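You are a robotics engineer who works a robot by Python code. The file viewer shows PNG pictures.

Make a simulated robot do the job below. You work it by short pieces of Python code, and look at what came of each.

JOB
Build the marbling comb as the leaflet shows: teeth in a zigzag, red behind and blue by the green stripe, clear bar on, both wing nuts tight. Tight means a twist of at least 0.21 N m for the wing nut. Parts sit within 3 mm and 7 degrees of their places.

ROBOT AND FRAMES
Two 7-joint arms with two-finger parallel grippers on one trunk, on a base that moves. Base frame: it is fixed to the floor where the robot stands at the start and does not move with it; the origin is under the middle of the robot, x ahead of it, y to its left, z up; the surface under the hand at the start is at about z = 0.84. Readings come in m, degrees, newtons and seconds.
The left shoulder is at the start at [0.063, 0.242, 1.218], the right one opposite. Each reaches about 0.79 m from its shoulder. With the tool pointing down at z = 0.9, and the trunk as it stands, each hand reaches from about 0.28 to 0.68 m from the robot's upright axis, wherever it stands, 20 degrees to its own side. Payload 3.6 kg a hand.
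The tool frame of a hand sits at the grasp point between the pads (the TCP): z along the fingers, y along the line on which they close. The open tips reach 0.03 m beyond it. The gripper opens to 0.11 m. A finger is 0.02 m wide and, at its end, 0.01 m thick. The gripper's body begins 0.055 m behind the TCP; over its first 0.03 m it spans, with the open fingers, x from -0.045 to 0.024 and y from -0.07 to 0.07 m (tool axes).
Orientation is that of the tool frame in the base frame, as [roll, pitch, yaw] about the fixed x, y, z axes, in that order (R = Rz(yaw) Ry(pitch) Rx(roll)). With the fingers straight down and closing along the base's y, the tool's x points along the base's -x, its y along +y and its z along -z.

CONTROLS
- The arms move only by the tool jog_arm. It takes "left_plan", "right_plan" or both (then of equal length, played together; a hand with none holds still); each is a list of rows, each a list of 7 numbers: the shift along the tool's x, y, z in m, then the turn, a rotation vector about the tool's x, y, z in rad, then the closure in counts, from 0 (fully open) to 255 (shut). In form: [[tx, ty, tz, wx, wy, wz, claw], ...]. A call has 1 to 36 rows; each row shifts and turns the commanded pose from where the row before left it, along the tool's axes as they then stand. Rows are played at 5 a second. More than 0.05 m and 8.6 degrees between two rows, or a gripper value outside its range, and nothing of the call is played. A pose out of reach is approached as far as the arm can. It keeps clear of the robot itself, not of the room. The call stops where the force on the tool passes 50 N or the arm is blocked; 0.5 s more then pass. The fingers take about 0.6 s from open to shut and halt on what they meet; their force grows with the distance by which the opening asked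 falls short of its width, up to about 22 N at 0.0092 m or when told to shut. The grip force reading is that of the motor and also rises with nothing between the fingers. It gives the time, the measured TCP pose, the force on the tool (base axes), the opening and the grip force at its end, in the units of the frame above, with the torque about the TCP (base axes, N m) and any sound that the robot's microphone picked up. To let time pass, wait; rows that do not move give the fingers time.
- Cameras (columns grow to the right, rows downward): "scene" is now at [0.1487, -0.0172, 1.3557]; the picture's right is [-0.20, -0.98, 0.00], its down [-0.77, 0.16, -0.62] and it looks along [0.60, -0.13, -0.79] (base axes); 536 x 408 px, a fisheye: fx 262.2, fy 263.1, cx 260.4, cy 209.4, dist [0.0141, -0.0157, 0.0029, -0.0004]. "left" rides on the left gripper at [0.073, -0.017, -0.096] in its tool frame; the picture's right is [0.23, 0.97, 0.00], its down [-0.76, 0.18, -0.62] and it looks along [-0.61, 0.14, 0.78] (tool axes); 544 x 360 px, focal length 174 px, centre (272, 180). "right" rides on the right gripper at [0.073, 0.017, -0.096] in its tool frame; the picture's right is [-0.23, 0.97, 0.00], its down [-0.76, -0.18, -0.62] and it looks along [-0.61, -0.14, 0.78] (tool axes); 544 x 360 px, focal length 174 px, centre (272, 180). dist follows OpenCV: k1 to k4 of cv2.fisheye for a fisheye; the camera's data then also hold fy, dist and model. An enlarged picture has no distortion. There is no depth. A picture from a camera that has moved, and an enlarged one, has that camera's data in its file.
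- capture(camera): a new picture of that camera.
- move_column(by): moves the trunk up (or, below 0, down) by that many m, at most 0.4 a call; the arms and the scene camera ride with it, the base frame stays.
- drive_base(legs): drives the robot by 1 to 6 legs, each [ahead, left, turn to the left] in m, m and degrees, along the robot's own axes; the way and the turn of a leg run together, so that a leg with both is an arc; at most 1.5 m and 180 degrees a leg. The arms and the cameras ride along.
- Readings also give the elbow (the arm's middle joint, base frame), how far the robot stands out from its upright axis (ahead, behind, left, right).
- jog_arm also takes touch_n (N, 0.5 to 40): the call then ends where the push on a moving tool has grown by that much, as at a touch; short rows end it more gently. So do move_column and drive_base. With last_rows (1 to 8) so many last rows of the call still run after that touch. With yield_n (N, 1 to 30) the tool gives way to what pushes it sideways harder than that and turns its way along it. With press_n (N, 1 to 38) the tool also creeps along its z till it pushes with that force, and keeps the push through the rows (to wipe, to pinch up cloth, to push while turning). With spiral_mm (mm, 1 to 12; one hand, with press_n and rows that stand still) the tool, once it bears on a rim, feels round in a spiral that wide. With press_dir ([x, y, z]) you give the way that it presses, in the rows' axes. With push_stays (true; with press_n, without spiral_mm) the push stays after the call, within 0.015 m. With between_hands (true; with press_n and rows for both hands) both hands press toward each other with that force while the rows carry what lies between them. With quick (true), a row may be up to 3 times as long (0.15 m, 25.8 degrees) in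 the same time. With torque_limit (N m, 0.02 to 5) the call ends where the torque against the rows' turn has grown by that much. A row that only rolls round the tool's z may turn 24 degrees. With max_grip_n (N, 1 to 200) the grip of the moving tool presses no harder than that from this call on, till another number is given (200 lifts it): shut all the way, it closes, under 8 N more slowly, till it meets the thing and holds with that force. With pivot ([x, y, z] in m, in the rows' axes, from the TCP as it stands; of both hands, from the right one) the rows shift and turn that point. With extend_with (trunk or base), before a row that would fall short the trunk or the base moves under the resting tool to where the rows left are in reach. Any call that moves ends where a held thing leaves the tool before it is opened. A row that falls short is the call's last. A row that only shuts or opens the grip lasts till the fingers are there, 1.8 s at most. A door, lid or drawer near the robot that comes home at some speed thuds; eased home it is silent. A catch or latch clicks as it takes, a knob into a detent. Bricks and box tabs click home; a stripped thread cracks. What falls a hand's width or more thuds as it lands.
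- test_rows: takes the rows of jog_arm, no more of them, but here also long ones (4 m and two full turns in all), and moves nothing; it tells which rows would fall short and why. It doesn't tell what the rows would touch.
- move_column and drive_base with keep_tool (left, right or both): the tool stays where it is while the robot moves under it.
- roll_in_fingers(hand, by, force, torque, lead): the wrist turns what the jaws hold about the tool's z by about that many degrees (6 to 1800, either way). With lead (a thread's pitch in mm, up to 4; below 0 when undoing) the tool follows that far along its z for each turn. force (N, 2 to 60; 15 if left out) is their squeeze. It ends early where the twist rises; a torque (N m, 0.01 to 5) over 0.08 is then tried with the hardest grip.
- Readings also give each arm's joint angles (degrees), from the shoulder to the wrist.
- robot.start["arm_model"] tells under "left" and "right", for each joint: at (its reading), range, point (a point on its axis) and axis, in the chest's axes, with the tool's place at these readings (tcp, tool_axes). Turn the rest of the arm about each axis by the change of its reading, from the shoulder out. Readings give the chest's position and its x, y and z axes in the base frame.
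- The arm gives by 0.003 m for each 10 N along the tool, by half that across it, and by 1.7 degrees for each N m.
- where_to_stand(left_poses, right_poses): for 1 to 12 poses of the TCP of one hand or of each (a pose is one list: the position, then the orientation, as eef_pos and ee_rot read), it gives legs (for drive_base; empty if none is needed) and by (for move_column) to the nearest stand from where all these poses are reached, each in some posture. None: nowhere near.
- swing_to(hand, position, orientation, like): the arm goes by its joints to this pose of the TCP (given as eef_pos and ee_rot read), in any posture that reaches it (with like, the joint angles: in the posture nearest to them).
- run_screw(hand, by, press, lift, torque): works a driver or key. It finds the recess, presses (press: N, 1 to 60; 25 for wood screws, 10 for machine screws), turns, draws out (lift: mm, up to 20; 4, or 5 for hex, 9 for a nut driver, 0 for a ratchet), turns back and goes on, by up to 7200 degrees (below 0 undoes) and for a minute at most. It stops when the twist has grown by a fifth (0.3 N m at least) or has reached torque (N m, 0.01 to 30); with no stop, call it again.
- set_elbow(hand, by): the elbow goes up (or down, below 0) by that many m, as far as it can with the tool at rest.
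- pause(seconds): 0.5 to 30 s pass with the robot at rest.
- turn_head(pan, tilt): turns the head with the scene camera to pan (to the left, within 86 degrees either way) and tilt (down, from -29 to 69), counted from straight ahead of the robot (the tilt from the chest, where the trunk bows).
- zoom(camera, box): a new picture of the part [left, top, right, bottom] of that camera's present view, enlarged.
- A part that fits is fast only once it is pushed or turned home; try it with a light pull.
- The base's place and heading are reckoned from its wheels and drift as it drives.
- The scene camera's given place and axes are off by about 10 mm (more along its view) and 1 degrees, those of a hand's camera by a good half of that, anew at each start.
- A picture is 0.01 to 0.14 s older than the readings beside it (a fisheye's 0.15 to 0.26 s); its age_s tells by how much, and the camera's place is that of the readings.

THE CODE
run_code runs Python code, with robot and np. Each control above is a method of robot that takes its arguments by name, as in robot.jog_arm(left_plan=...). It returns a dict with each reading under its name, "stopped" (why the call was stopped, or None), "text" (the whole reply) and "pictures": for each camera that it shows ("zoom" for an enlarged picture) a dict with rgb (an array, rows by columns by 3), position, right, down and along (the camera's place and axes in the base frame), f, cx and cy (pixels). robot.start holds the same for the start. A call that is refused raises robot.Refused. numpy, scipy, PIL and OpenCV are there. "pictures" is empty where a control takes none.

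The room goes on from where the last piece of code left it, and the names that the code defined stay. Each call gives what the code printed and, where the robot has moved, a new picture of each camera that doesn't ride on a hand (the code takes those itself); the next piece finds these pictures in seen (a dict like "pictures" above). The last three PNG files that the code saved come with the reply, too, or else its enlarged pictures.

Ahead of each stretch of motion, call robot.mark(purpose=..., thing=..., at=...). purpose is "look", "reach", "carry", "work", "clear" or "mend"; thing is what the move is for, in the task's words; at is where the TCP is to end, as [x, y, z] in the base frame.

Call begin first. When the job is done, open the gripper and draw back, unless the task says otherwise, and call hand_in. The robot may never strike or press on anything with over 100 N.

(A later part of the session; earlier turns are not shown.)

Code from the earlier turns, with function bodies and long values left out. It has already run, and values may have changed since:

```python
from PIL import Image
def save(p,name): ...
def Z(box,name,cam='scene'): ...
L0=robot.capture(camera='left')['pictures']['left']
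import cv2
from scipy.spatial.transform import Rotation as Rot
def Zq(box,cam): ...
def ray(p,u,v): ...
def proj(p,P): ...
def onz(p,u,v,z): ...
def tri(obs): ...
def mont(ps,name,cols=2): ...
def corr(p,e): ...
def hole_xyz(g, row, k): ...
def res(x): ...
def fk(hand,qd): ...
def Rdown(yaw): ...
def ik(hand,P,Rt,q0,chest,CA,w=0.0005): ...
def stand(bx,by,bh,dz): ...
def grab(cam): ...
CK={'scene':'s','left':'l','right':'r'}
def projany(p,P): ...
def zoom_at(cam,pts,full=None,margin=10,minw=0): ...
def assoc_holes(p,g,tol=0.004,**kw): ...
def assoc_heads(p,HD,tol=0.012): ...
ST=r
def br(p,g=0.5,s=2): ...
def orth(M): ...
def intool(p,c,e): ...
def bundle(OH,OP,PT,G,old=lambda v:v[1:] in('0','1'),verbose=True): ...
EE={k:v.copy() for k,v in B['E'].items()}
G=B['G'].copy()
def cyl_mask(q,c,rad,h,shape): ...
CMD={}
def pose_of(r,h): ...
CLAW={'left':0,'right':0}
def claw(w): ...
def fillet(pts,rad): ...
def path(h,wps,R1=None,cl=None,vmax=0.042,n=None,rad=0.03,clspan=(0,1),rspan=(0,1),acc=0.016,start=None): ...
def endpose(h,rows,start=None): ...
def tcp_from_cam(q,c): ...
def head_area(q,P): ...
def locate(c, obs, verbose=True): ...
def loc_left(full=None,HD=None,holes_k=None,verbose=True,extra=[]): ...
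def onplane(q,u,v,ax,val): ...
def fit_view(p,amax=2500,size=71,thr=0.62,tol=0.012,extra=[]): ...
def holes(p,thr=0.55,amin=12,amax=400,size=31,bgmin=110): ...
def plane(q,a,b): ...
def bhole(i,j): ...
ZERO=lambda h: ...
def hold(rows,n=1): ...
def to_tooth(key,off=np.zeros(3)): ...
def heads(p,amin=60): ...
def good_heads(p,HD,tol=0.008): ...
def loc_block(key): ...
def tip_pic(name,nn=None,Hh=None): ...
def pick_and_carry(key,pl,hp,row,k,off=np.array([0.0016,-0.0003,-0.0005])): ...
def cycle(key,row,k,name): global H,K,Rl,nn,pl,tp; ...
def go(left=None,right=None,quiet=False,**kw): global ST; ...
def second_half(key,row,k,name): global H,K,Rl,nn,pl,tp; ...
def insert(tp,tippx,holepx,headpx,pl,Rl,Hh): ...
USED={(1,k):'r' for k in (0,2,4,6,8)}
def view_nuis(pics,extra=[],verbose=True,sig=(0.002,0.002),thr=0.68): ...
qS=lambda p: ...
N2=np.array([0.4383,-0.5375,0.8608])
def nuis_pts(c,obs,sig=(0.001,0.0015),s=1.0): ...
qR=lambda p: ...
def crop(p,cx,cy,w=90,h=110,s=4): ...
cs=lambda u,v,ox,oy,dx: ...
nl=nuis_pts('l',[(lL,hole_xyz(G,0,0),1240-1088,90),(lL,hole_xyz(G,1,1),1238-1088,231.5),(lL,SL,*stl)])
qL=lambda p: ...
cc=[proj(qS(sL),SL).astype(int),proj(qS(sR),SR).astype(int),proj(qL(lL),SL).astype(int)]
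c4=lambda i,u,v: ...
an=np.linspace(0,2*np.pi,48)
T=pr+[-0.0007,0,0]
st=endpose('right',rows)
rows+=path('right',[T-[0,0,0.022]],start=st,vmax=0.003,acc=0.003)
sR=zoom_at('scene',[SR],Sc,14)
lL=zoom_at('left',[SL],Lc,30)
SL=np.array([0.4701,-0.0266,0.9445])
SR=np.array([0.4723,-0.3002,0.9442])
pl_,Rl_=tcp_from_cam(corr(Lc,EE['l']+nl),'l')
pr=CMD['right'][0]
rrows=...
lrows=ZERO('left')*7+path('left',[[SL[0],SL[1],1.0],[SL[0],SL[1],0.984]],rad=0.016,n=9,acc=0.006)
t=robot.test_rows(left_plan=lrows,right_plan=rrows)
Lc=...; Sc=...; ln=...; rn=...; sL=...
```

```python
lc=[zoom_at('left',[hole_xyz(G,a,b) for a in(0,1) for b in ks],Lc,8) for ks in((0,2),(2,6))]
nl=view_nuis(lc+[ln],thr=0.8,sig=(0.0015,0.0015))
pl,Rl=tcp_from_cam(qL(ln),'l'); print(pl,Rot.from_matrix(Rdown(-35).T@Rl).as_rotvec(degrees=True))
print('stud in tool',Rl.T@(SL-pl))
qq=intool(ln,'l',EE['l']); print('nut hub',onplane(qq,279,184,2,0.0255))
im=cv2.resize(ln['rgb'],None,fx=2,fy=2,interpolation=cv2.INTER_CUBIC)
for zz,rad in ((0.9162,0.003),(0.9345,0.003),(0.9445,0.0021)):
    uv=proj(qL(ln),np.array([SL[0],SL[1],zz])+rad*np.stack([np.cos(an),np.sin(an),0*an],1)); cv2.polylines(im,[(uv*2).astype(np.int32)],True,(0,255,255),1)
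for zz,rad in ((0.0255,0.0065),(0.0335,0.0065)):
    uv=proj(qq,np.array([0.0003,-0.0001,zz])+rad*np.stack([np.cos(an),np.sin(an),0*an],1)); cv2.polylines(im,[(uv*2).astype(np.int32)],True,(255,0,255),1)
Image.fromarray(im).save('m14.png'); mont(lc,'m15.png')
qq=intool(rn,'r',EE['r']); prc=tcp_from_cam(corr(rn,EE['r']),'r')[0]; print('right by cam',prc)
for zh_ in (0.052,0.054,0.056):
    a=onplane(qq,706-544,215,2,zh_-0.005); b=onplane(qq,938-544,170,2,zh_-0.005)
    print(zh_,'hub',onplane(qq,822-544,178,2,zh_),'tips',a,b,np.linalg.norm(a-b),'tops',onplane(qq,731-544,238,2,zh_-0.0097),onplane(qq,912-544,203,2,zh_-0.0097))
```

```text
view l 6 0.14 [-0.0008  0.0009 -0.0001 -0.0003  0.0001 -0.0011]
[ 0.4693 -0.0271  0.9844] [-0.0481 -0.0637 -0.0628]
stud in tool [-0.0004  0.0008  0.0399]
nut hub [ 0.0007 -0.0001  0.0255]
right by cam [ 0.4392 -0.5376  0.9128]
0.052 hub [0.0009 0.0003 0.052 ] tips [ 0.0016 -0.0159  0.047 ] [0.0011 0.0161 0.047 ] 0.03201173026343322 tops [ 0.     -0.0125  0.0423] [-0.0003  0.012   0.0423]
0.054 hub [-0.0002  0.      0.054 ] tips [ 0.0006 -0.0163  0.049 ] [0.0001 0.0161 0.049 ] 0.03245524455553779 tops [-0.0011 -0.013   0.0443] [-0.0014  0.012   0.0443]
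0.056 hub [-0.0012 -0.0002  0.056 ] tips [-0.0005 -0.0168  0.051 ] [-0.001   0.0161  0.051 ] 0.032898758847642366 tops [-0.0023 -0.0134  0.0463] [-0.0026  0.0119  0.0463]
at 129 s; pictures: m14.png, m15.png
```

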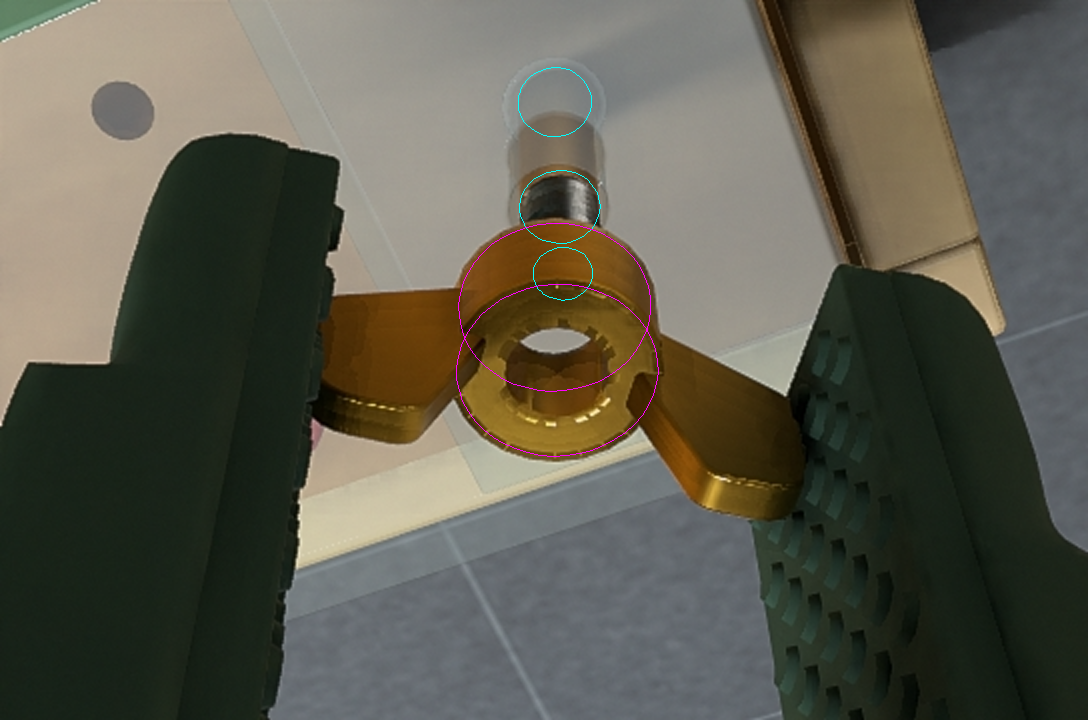

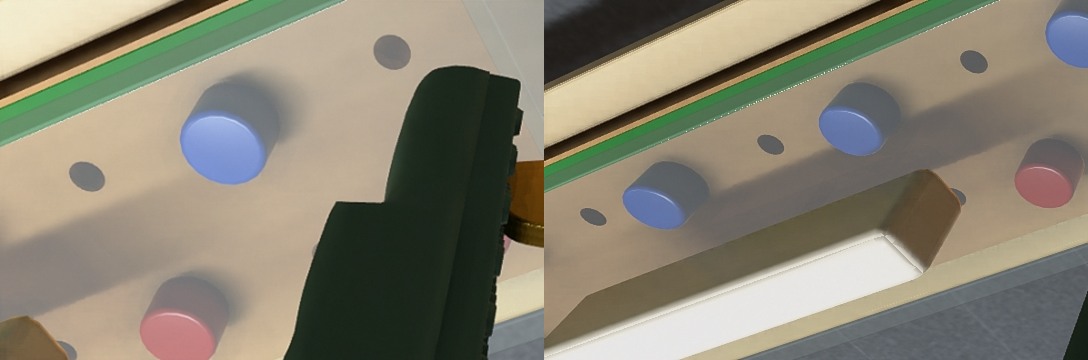

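```python
CMD['left']=(pl,Rdown(-35))
rows=[[-0.0008,0.0009,0.001,0,0,0,255]]+[[0,0,0.002,0,0,0,255]]*7
robot.mark(purpose='carry',thing='wing nut',at=[float(SL[0]),float(SL[1]),0.976])
r=go(rows,touch_n=3)
def loc_comb(hand,ks,name=None,extra=None):
    global nl
    c=CK[hand]; full=grab(hand)
    pics=[zoom_at(hand,[hole_xyz(G,a,b) for a in(0,1) for b in k_],full,8) for k_ in ks]
    n=view_nuis(pics,thr=0.8,sig=(0.0015,0.0015)); p,R_=tcp_from_cam(corr(full,EE[c]+n),c)
    S_=SL if hand=='left' else SR
    print(hand,'tcp',p,'stud in tool',R_.T@(S_-p),'tilt',np.degrees(R_[:2,2]).round(2))
    return p,R_,n,full
pl,Rl,nl,Lc=loc_comb('left',((0,2),(2,6)))
uvn=proj(intool(L0,'l',EE['l']),np.array([0,0,0.03])); NBOX=[int(uvn[0]-33),int(uvn[1]-22),int(uvn[0]+33),int(uvn[1]+22)]
ln=Zq(NBOX,'left'); ln['cam']='l'; mont([br(ln,0.8)],'m16.png',1)
```

```text
left t 131.2 pos [0.4695, -0.0251, 0.9719] rot [-180.0, 0.1, 145.0] cmd [ 0.4695 -0.0251  0.9719] F [-2.3, -0.4, 0.8] M [0.02, -0.03, 0.05] open 0.031 grip 22.0 q [128.7, 47.1, -106.3, 125.1, 136.0, -99.3, 70.0]
   {'stopped': "stopped in row 8 (left hand): the force on the tool changed by as much as was asked; the commanded pose now lies on the row's line, as far along as the tool got"}
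view l 5 0.06 [-0.     -0.0002 -0.0005  0.     -0.0001  0.0001]
left tcp [ 0.4704 -0.0266  0.9727] stud in tool [ 0.0002 -0.0001  0.0282] tilt [-0.05 -0.01]
at 131 s; pictures: scene, m16.png
```

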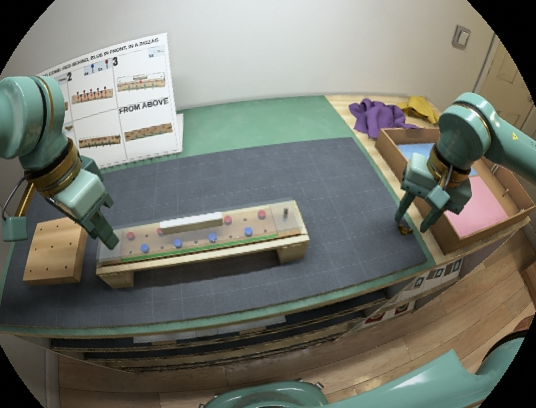

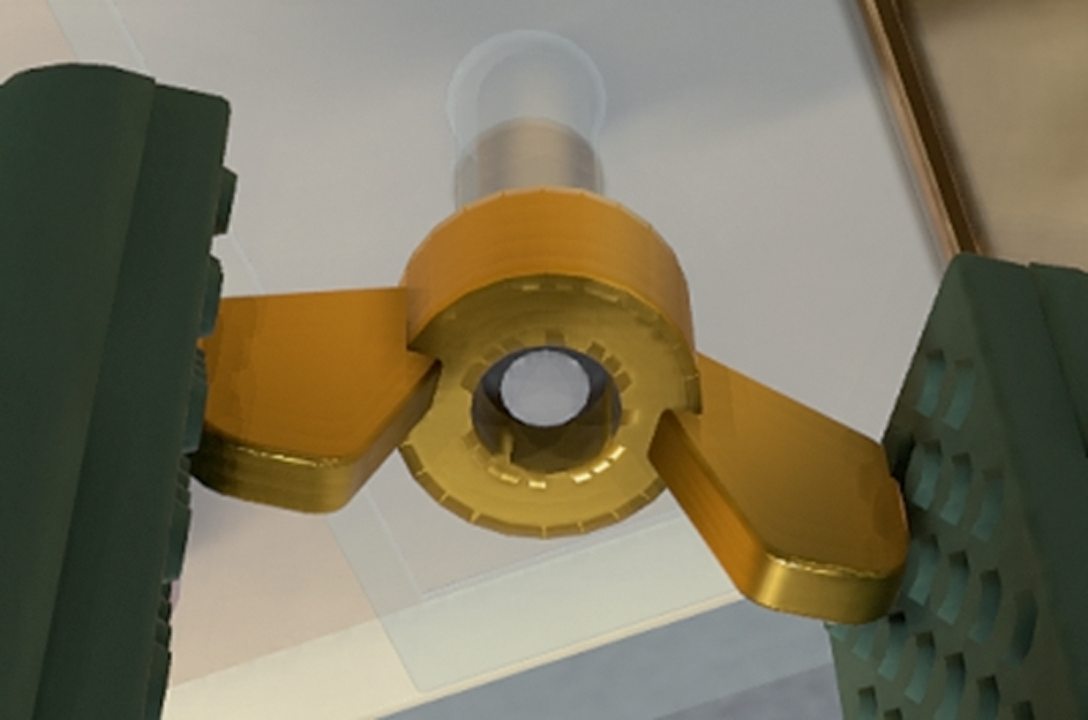

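```python
CMD['left']=(pl,Rdown(-35))
def roll(deg,cl,n=8): return [[0,0,0,0,0,float(np.radians(deg/n)),cl]]*n
rows=roll(180,255)
print(robot.test_rows(left_plan=rows)['text'])
robot.mark(purpose='work',thing='wing nut',at=[float(SL[0]),float(SL[1]),0.967])
r=go(rows,press_n=4,torque_limit=0.15)
print([l for l in r['text'].split('\n') if not l.startswith('right')][7:])
Lc=grab('left'); ln=Zq(NBOX,'left'); ln['cam']='l'; mont([br(ln,0.8),Lc],'m17.png',1)
```

```text
every row is in reach
left t 133.3 pos [0.4714, -0.0269, 0.9709] rot [-179.9, 0.3, -34.8] cmd [ 0.4714 -0.0269  0.9709] F [-4.4, 1.4, 2.9] M [0.02, 0.04, 0.03] open 0.031 grip 22.1 q [98.8, 46.4, -72.0, 124.7, 143.9, -131.3, -88.5]
['left_joint angles: [98.8, 46.4, -72.0, 124.7, 143.9, -131.3, -88.5]', 'left_elbow: [0.3863, 0.2402, 1.0909]', "left joints allow a turn about the tool's z of: [110.0, -310.0]", 'trunk travel left (down, up): [-0.217, 0.546]', 'robot x, y, heading: [0.0489, -0.2077, 0.3]', 'stands out: [0.517, 0.305, 0.518, 0.609]', 'chest position: [0.1327, -0.2103, 1.1041]', 'chest axes: [[0.9729, 0.0011, -0.2312], [-0.0011, 1.0, 0.0], [0.2312, 0.0002, 0.9729]]', 'head pan, tilt: [-11.8, 51.9]']
at 133 s; pictures: scene, m17.png
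```

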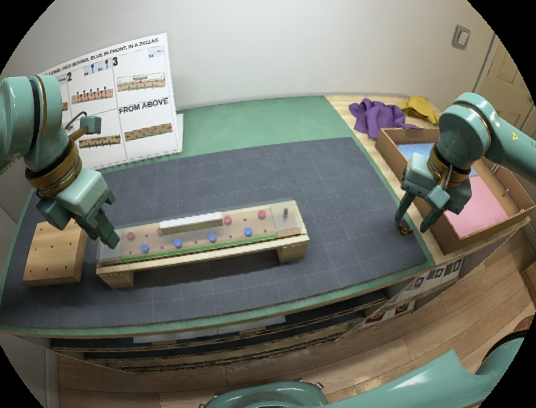

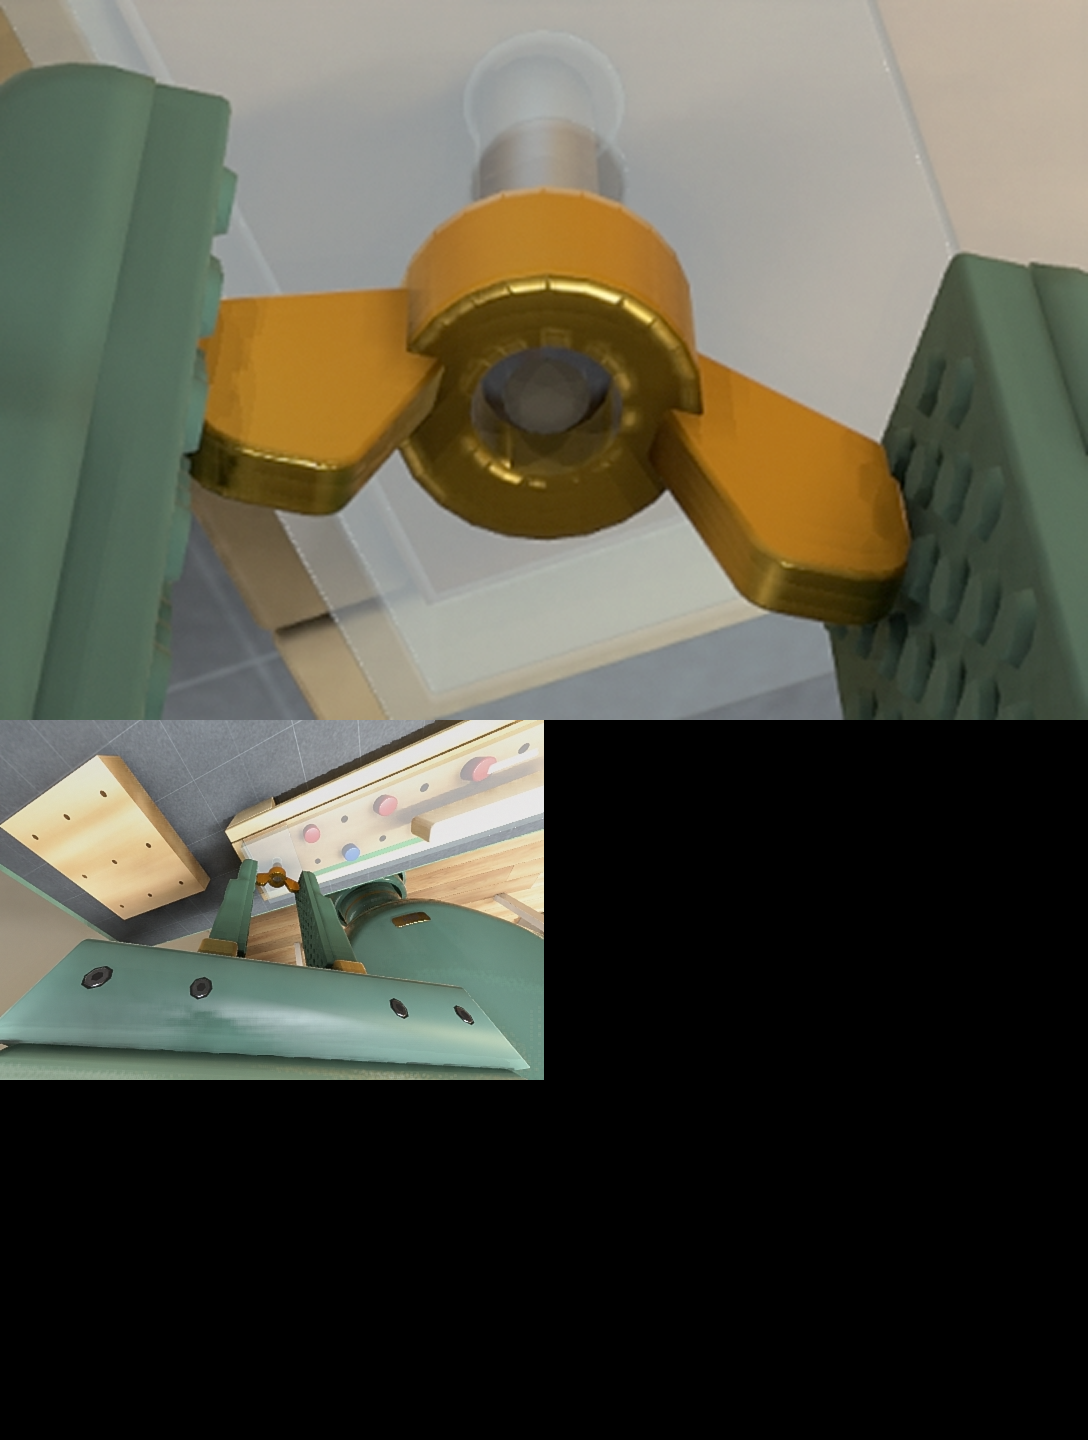

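```python
OPEN=claw(0.041)
def roll(deg,cl,n=8,dz=0): return [[0,0,dz/n,0,0,float(np.radians(deg/n)),cl]]*n
def stroke(dz=0.0005): return [[0,0,0,0,0,0,OPEN]]+roll(-180,OPEN)+[[0,0,0,0,0,0,255]]+roll(180,255,dz=dz)
def nutpic(hand,name=None):
    p=Zq(NBOX if hand=='left' else NBOXR,hand); p['cam']=CK[hand]
    if name: mont([br(p,0.8)],name,1)
    return p
pl,Rl,nl,Lc=loc_comb('left',((0,2),(2,4)))
robot.mark(purpose='work',thing='wing nut',at=[float(SL[0]),float(SL[1]),0.967])
try:
    r=go(stroke()*2,torque_limit=0.15)
except robot.Refused as e:
    print('refused',e)
    r=go(stroke(0)*2,torque_limit=0.15)
pl,Rl,nl,Lc=loc_comb('left',((0,2),(2,4)))
ln=nutpic('left','m18.png')
```

```text
view l 5 0.25 [ 0.0032 -0.0007  0.0001 -0.0001  0.0007 -0.001 ]
left tcp [ 0.4704 -0.0268  0.9721] stud in tool [-0.0002  0.      0.0276] tilt [-0.24  0.26]
left t 143.6 pos [0.4701, -0.0258, 0.9698] rot [179.8, 0.3, -35.3] cmd [ 0.4714 -0.0269  0.9699] F [-3.7, 3.0, 1.8] M [0.02, 0.09, 0.05] open 0.031 grip 22.0 q [99.5, 47.0, -73.2, 124.8, 143.0, -129.5, -90.5]
view l 5 1.06 [ 0.0025 -0.0009  0.0007  0.0011 -0.0001  0.0002]
left tcp [ 0.4699 -0.0256  0.9696] stud in tool [0.0009 0.0007 0.0251] tilt [-0.24  0.02]
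at 146 s; pictures: scene, m18.png
```

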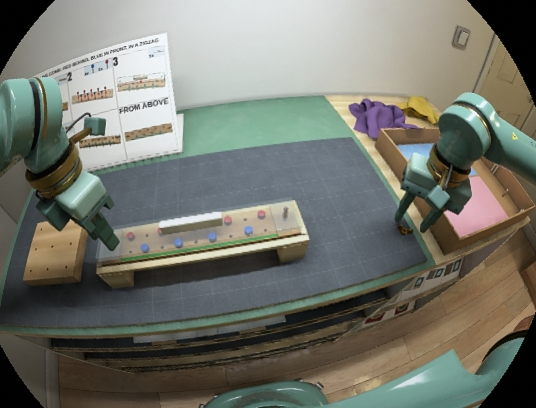

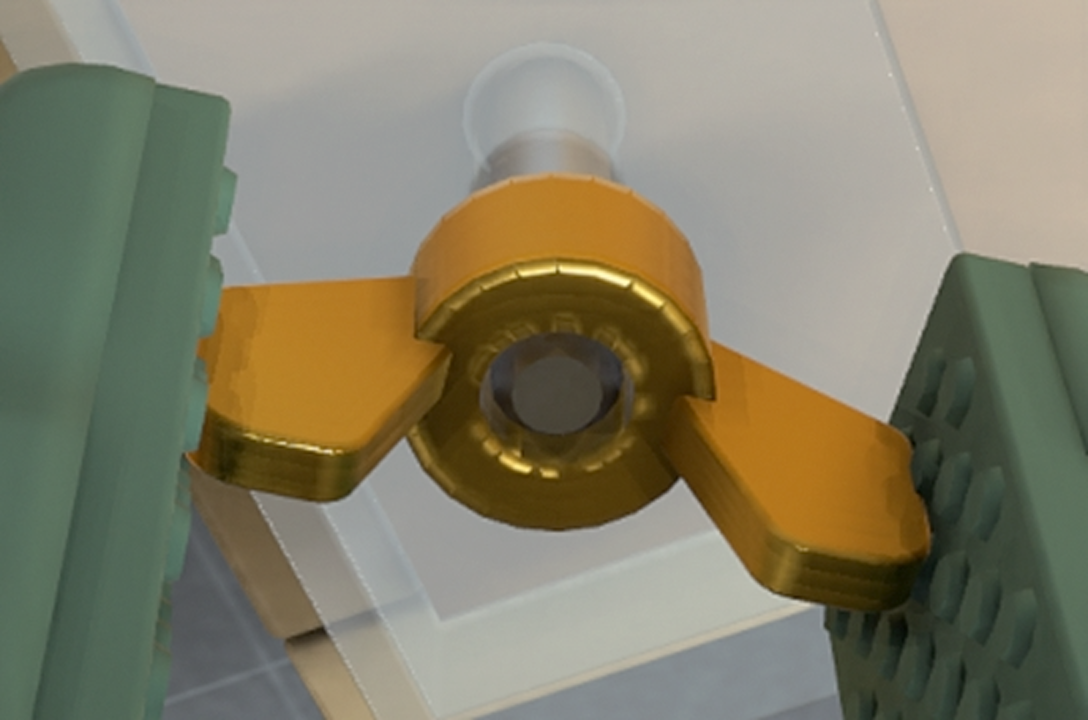

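```python
Sc=grab('scene')
sc=[zoom_at('scene',[hole_xyz(G,a,b) for a in(0,1) for b in ks],Sc,22) for ks in((-1,3),(5,9))]
for p in sc:
    q=qS(p)
    for u,v,a in holes(p,thr=0.8,amin=30,amax=2500,size=71,bgmin=70):
        P=onz(q,u,v,G[2]); best=min(((np.linalg.norm(P-hole_xyz(G,r_,k)),r_,k) for r_ in (0,1) for k in range(9) if (r_,k) not in USED))
        if best[0]<0.008: print(best[1:],(P-hole_xyz(G,*best[1:]))*1000)
sblk=zoom_at('scene',[bhole(i,j) for i in(0,2) for j in (0,2)],Sc,10); q=qS(sblk)
for u,v,a in holes(sblk,thr=0.7,amin=20,amax=2500,size=71,bgmin=60):
    P=onz(q,u,v,0.8785); best=min(((np.linalg.norm(P-bhole(i,j)),i,j) for i in range(3) for j in range(3)))
    if best[0]<0.008: print('blk',best[1:],(P-bhole(*best[1:]))*1000)
mont(sc,'m19.png')
```

```text
(1, 1) [0.0077 0.1892 0.    ]
(0, 2) [0.322  0.2973 0.    ]
(0, 0) [0.3518 0.4605 0.    ]
(1, 7) [ 0.1161  0.2397 -0.    ]
(0, 8) [0.46   0.1648 0.    ]
(0, 6) [0.4435 0.2141 0.    ]
(0, 4) [0.3051 0.0317 0.    ]
blk (2, 0) [-0.788   0.3515  0.    ]
blk (1, 2) [-0.9016  0.4141  0.    ]
blk (1, 1) [-0.8086  0.3181  0.    ]
blk (1, 0) [-0.7965  0.3552  0.    ]
blk (0, 2) [-0.9179  0.3465  0.    ]
blk (0, 1) [-0.8298  0.3464  0.    ]
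blk (0, 0) [-0.79    0.3133  0.    ]
at 147 s; pictures: m19.png
```

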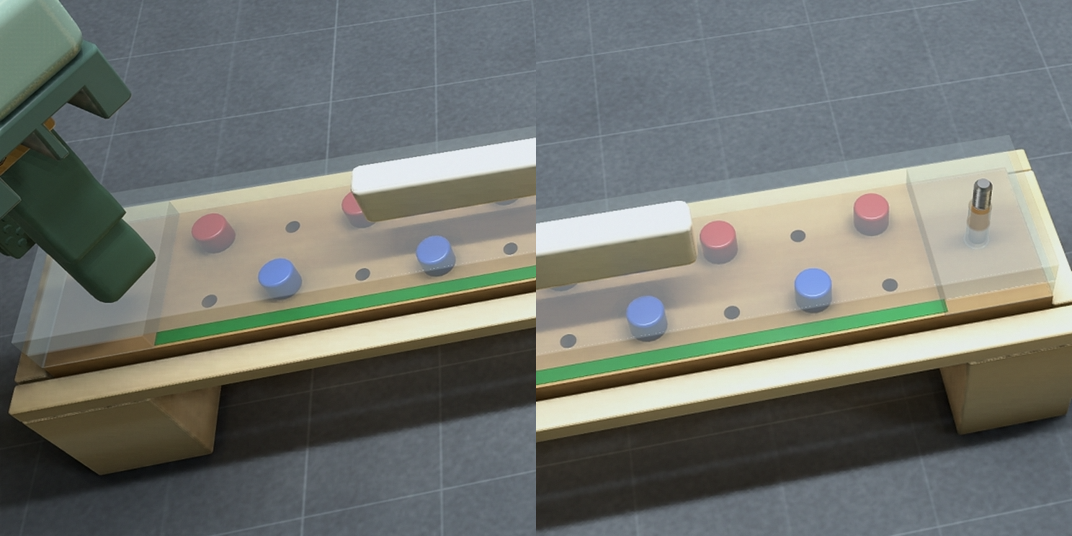

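```python
rows=stroke(0.0007)*2
rows[1]=[-0.0009,0,0]+rows[1][3:]
try: r=go(rows,torque_limit=0.12)
except robot.Refused as e:
    print('refused',e)
    r=go([[-0.0009,0,0,0,0,0,255]],quiet=True); r=go(stroke(0.0007)*2,torque_limit=0.12)
ln=nutpic('left','m20.png')
pl,Rl,nl,Lc=loc_comb('left',((0,2),(2,4)))
```

```text
left t 157.3 pos [0.4715, -0.026, 0.9688] rot [-180.0, 0.0, -35.3] cmd [ 0.4707 -0.0264  0.9685] F [-3.8, 4.9, 2.2] M [0.06, 0.08, 0.02] open 0.031 grip 22.0 q [100.0, 47.4, -74.4, 125.0, 141.4, -127.6, -91.9]
view l 5 0.6 [ 0.0022 -0.0013 -0.0006  0.0004  0.0006 -0.0012]
left tcp [ 0.4703 -0.0263  0.9677] stud in tool [-0.      0.0003  0.0232] tilt [-0.14 -0.1 ]
at 157 s; pictures: scene, m20.png
```

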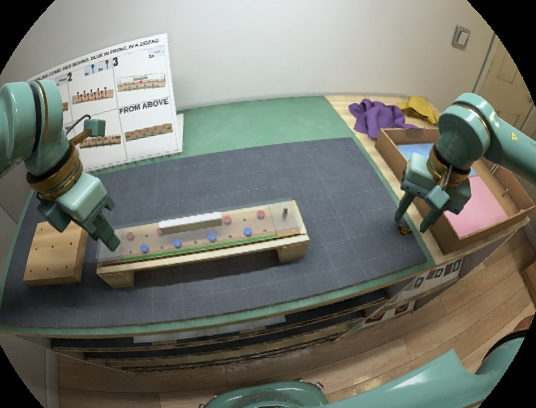

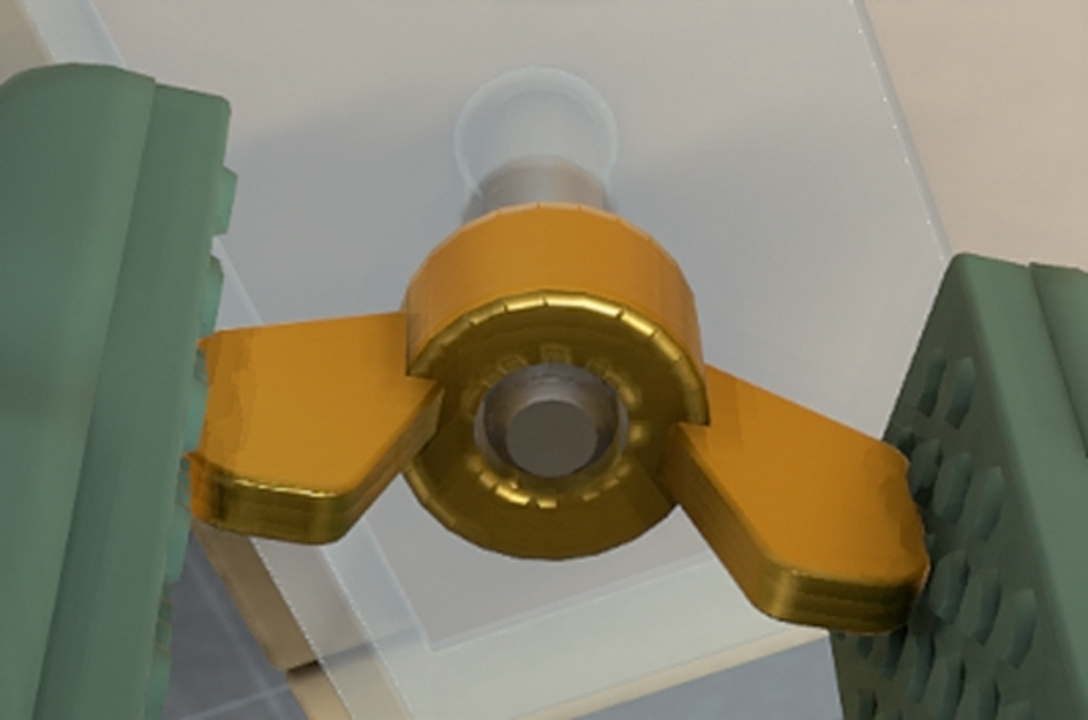

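```python
def regrip(shift=(0,0,0)):
    rows=[[0,0,0,0,0,0,OPEN]]+roll(-180,OPEN)+[[0,0,0,0,0,0,255]]
    rows[1]=list(shift)+rows[1][3:]; return rows
r=go(regrip((-0.0004,-0.0002,0)))
ln=nutpic('left','m21.png')
r=go(roll(180,255,n=12,dz=0.0005),torque_limit=0.1)
ln=nutpic('left','m22.png')
```

```text
left t 161.2 pos [0.4715, -0.026, 0.9685] rot [179.8, -0.2, 145.3] cmd [ 0.4704 -0.026   0.9685] F [-0.8, -1.3, 0.5] M [-0.03, 0.04, 0.01] open 0.031 grip 22.3 q [131.4, 46.4, -110.6, 125.3, 134.6, -95.5, 68.0]
left t 163.9 pos [0.4703, -0.0254, 0.9675] rot [179.9, 0.0, -35.0] cmd [ 0.4704 -0.026   0.968 ] F [-2.6, 0.7, 0.4] M [0.03, 0.04, 0.02] open 0.031 grip 22.1 q [100.7, 47.6, -75.3, 125.2, 140.9, -126.6, -92.4]
at 164 s; pictures: scene, m21.png, m22.png
```

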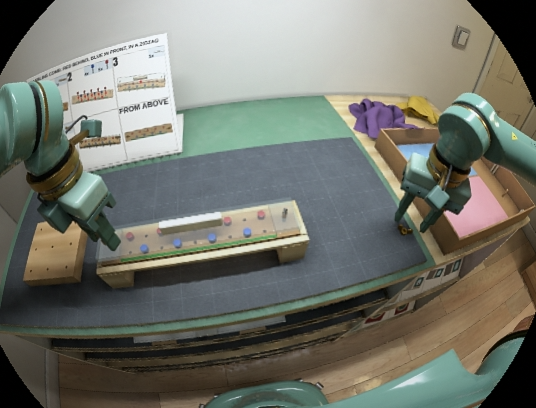

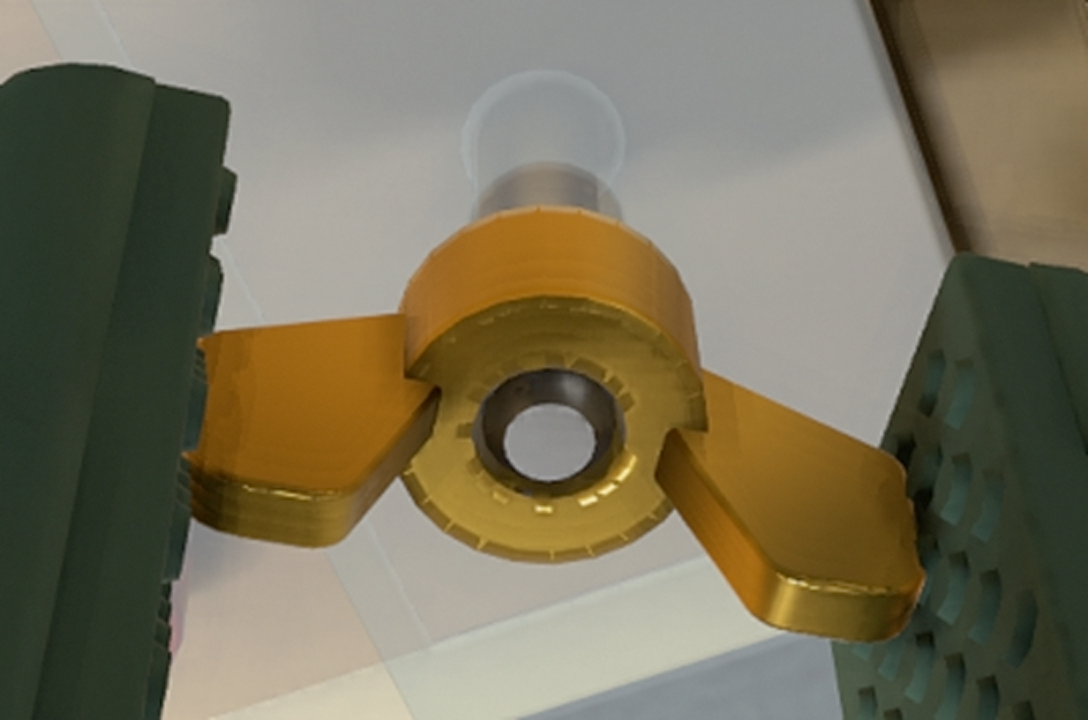

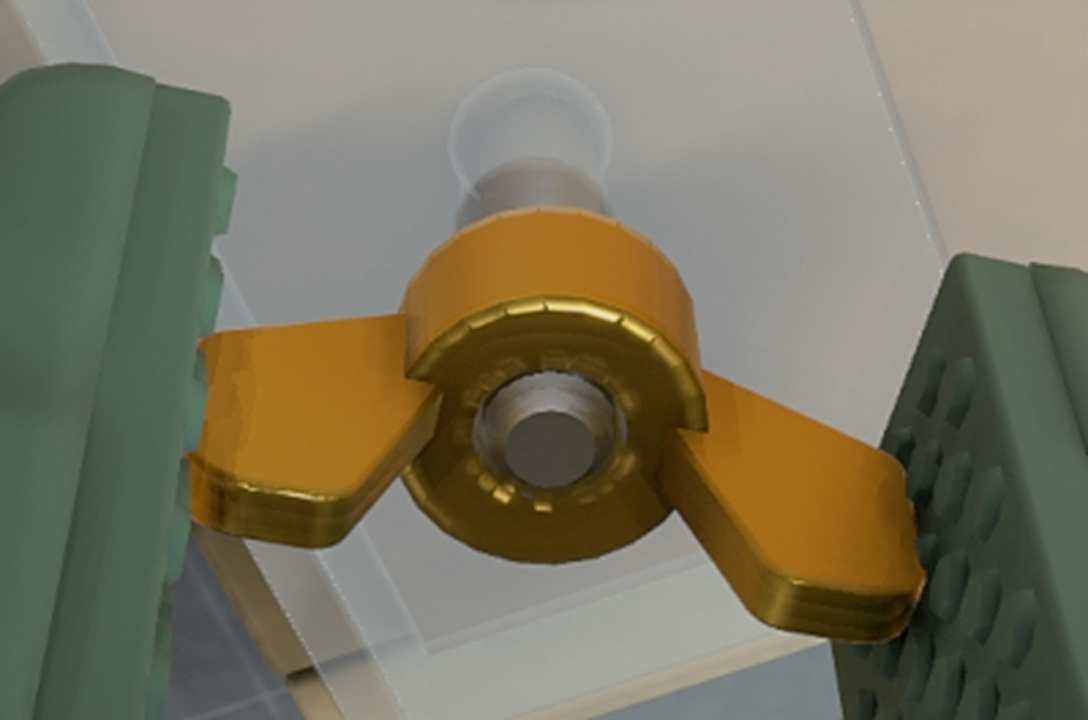

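```python
r=go(regrip())
r=go(roll(180,255,n=20,dz=0.0005),torque_limit=0.12)
ln=nutpic('left','m23.png')
```

```text
left t 166.9 pos [0.4698, -0.0268, 0.9681] rot [179.8, -0.1, 145.2] cmd [ 0.4704 -0.026   0.968 ] F [-2.7, -0.1, 1.2] M [-0.02, 0.03, 0.05] open 0.031 grip 22.4 q [131.7, 46.1, -111.1, 125.1, 134.6, -95.0, 67.6]
left t 171.3 pos [0.469, -0.0257, 0.9669] rot [179.9, -0.2, -35.1] cmd [ 0.4704 -0.026   0.9675] F [-2.2, 2.7, -0.2] M [0.03, 0.05, 0.03] open 0.031 grip 21.5 q [101.2, 47.8, -75.8, 125.5, 140.5, -125.9, -92.6]
at 171 s; pictures: scene, m23.png
```

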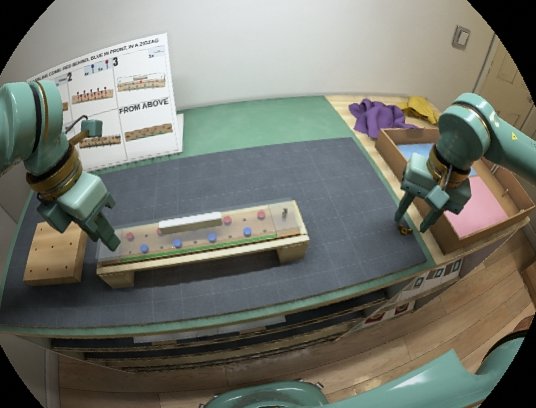

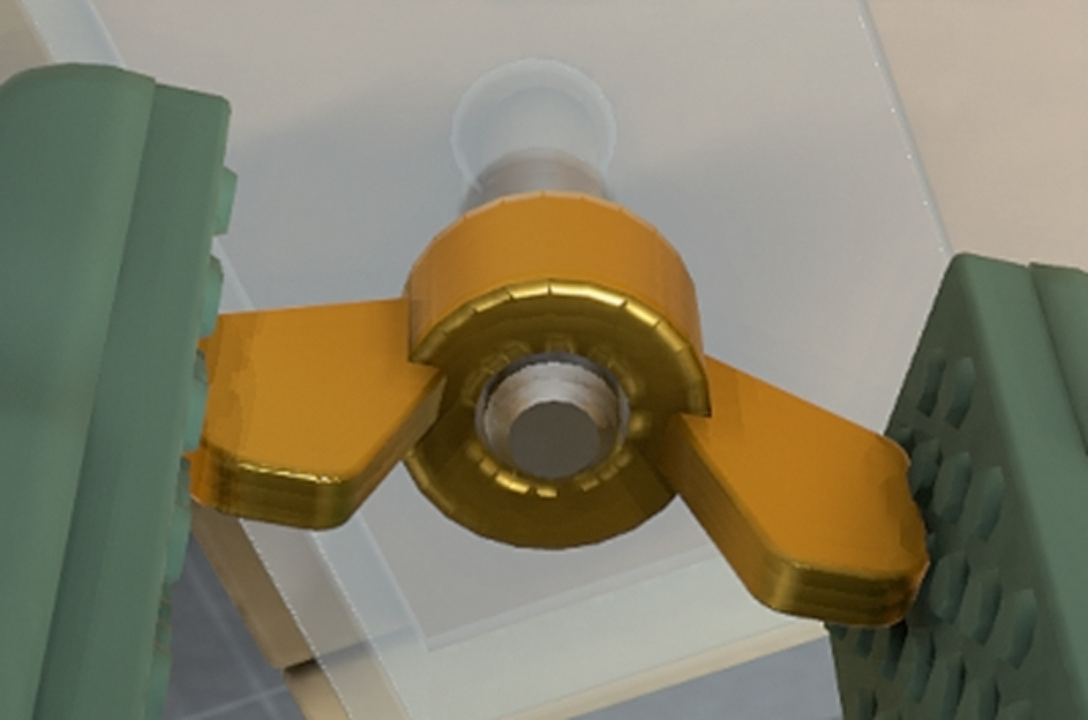

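```python
r=go(regrip())
r=go(roll(180,255,n=20,dz=0.0005),torque_limit=0.12)
ln=nutpic('left','m24.png')
```

```text
left t 174.2 pos [0.4699, -0.025, 0.9663] rot [-179.7, 0.1, 145.2] cmd [ 0.4704 -0.026   0.9675] F [-1.5, 0.2, 0.3] M [-0.06, -0.03, 0.01] open 0.031 grip 21.7 q [132.2, 46.6, -110.8, 125.2, 135.3, -95.1, 67.3]
left t 178.6 pos [0.4695, -0.0249, 0.9663] rot [179.7, 0.1, -35.1] cmd [ 0.4704 -0.026   0.967 ] F [-1.6, 0.5, 1.1] M [-0.01, 0.05, 0.07] open 0.031 grip 22.1 q [101.6, 47.7, -75.4, 125.3, 141.7, -126.6, -92.1]
at 179 s; pictures: scene, m24.png
```

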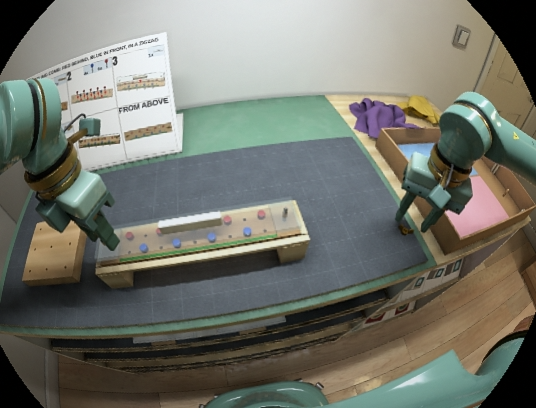

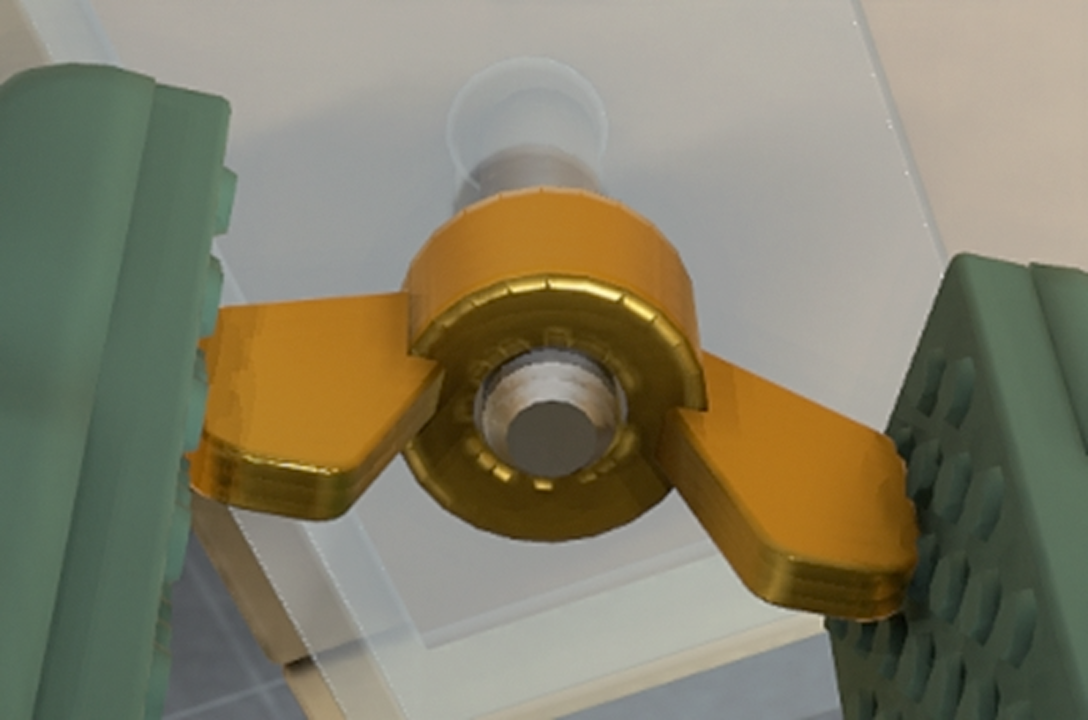

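```python
r=go(regrip())
r=go(roll(180,255,n=30,dz=0.0004),torque_limit=0.2)
print(r['stopped'])
ln=nutpic('left','m25.png')
```

```text
left t 181.3 pos [0.4698, -0.0252, 0.9662] rot [-179.9, 0.2, 145.3] cmd [ 0.4704 -0.026   0.967 ] F [-0.9, -0.6, -0.1] M [0.02, -0.02, 0.08] open 0.031 grip 22.3 q [132.5, 46.5, -111.3, 125.6, 134.8, -94.7, 67.6]
left t 187.8 pos [0.4703, -0.0248, 0.9688] rot [-179.8, 0.1, 7.8] cmd [ 0.4703 -0.0248  0.9688] F [0.2, -0.2, -0.3] M [-0.05, -0.02, -0.06] open 0.012 grip 22.7 q [109.3, 48.6, -84.2, 125.4, 139.1, -118.2, -54.9]
   {'stopped': 'stopped in row 24 (left hand): the torque grew by the amount asked; the commanded pose is now the measured one'}
stopped in row 24 (left hand): the torque grew by the amount asked; the commanded pose is now the measured one
at 188 s; pictures: scene, m25.png
```

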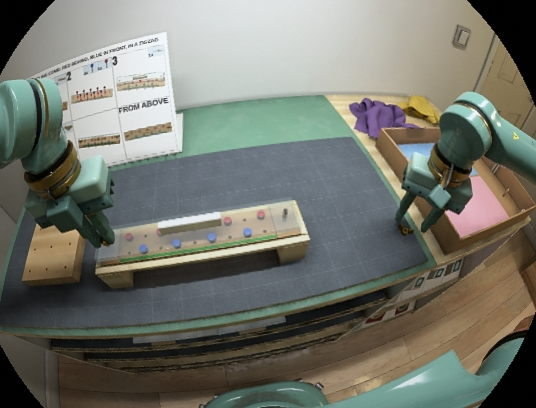

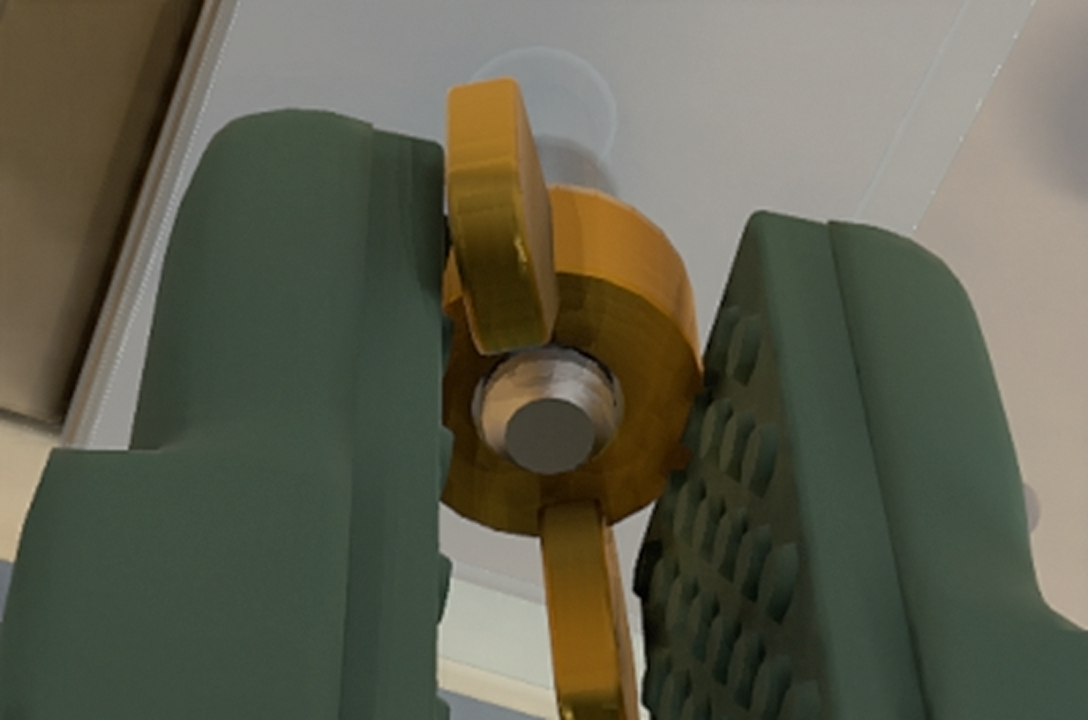

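```python
robot.mark(purpose='work',thing='wing nut',at=[float(SL[0]),float(SL[1]),0.967])
r=go(hold(roll(24,255,n=6),3),torque_limit=0.3)
ln=nutpic('left','m26.png')
```

```text
left t 188.8 pos [0.4692, -0.0252, 0.9684] rot [-180.0, 0.3, 2.5] cmd [ 0.4692 -0.0252  0.9684] F [-0.9, -0.1, 1.1] M [0.04, 0.01, -0.02] open 0.012 grip 21.9 q [108.4, 48.4, -83.3, 125.0, 139.4, -119.3, -59.6]
   {'stopped': 'stopped in row 3 (left hand): the torque grew by the amount asked; the commanded pose is now the measured one'}
at 189 s; pictures: scene, m26.png
```

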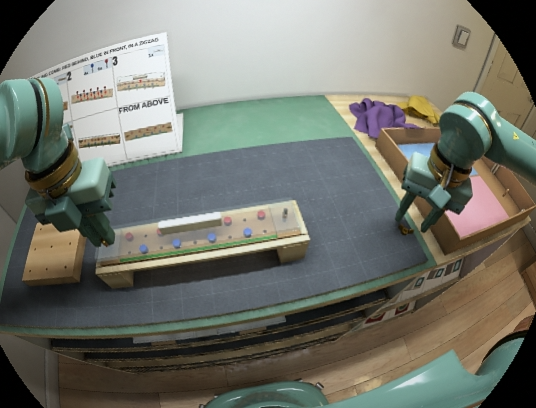

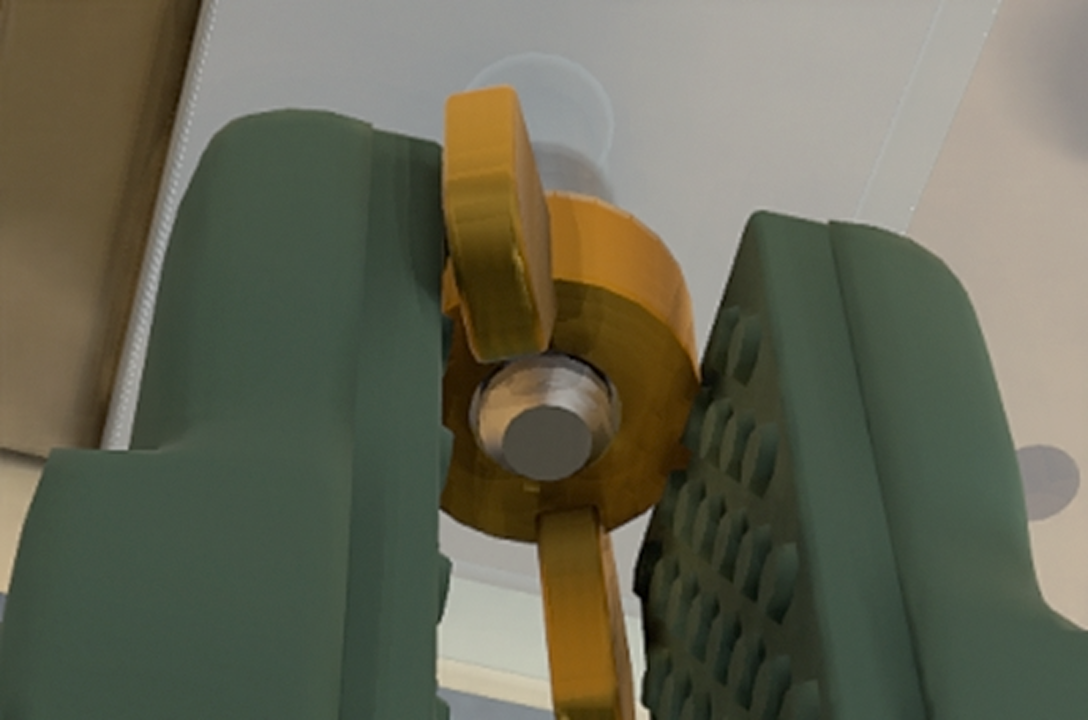

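```python
r=go(hold(roll(3,255,n=3),3),torque_limit=0.42)
print([l for l in r['text'].split('\n') if not l.startswith('right')])
ln=nutpic('left','m27.png')
```

```text
left t 190.9 pos [0.4691, -0.0246, 0.9686] rot [-179.9, 0.3, 0.1] cmd [ 0.4692 -0.0252  0.9684] F [0.9, 0.9, 0.1] M [-0.01, -0.04, 0.16] open 0.0121 grip 21.8 q [108.1, 48.3, -82.9, 125.2, 139.6, -119.7, -61.5]
['clock: 190.9', 'left_eef_pos: [0.4691, -0.0246, 0.9686]', 'left_ee_rot: [-179.9, 0.3, 0.1]', 'left_ft_force: [0.9, 0.9, 0.1]', 'left_mean force: [0.91, 1.54, -0.23]', 'left_moment: [-0.01, -0.04, 0.16]', 'left_opening: 0.0121', 'left_grasp_force: 21.8', 'left_joint angles: [108.1, 48.3, -82.9, 125.2, 139.6, -119.7, -61.5]', 'left_elbow: [0.3801, 0.2452, 1.1206]', "left joints allow a turn about the tool's z of: [140.0, -270.0]", 'trunk travel left (down, up): [-0.216, 0.547]', 'robot x, y, heading: [0.0489, -0.2077, 0.3]', 'stands out: [0.522, 0.305, 0.521, 0.609]', 'chest position: [0.1344, -0.2087, 1.1014]', 'chest axes: [[0.9722, 0.0009, -0.2341], [-0.001, 1.0, -0.0001], [0.2341, 0.0004, 0.9722]]', 'head pan, tilt: [-11.8, 51.9]']
at 191 s; pictures: scene, m27.png
```

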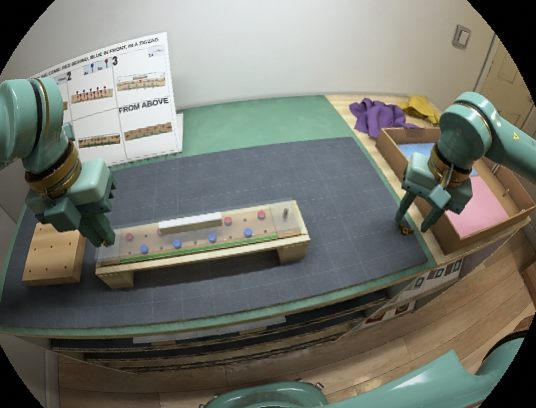

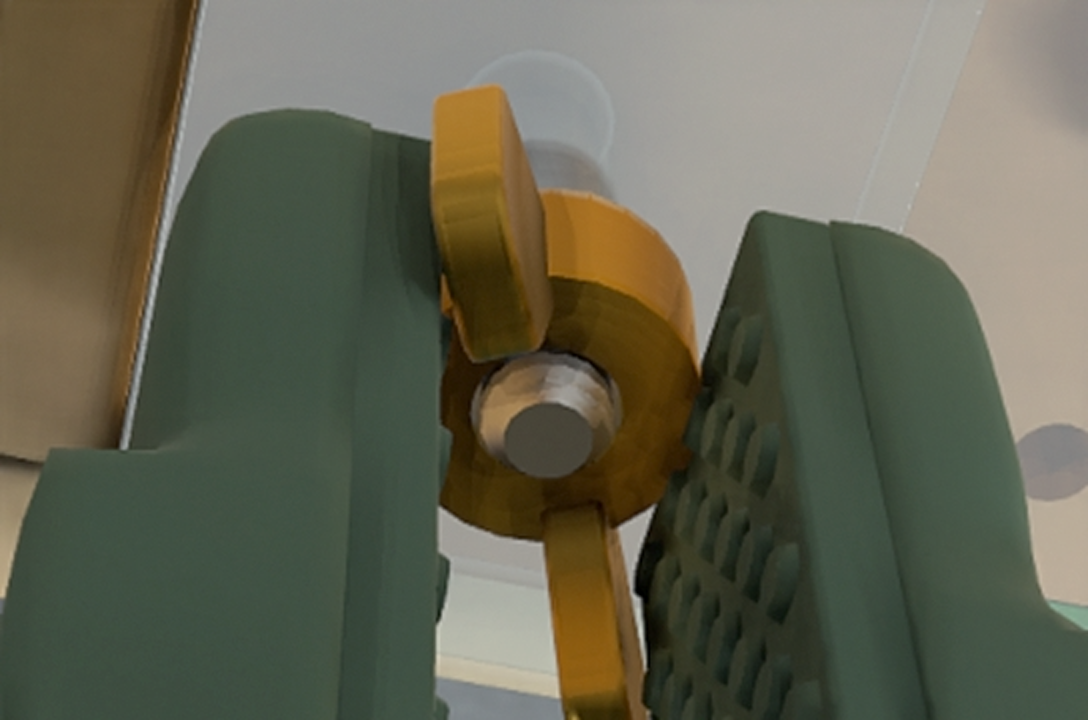

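```python
r=go(hold(roll(8,255,n=5),2),torque_limit=0.25)
ln=nutpic('left','m28.png')
```

```text
left t 192.7 pos [0.4694, -0.0246, 0.9686] rot [180.0, 0.2, -4.7] cmd [ 0.4694 -0.0246  0.9686] F [2.3, -0.3, 1.7] M [0.0, -0.04, 0.1] open 0.0125 grip 22.2 q [107.2, 48.4, -81.8, 125.3, 139.7, -120.4, -65.8]
   {'stopped': 'stopped in row 4 (left hand): the torque grew by the amount asked; the commanded pose is now the measured one'}
at 193 s; pictures: scene, m28.png
```

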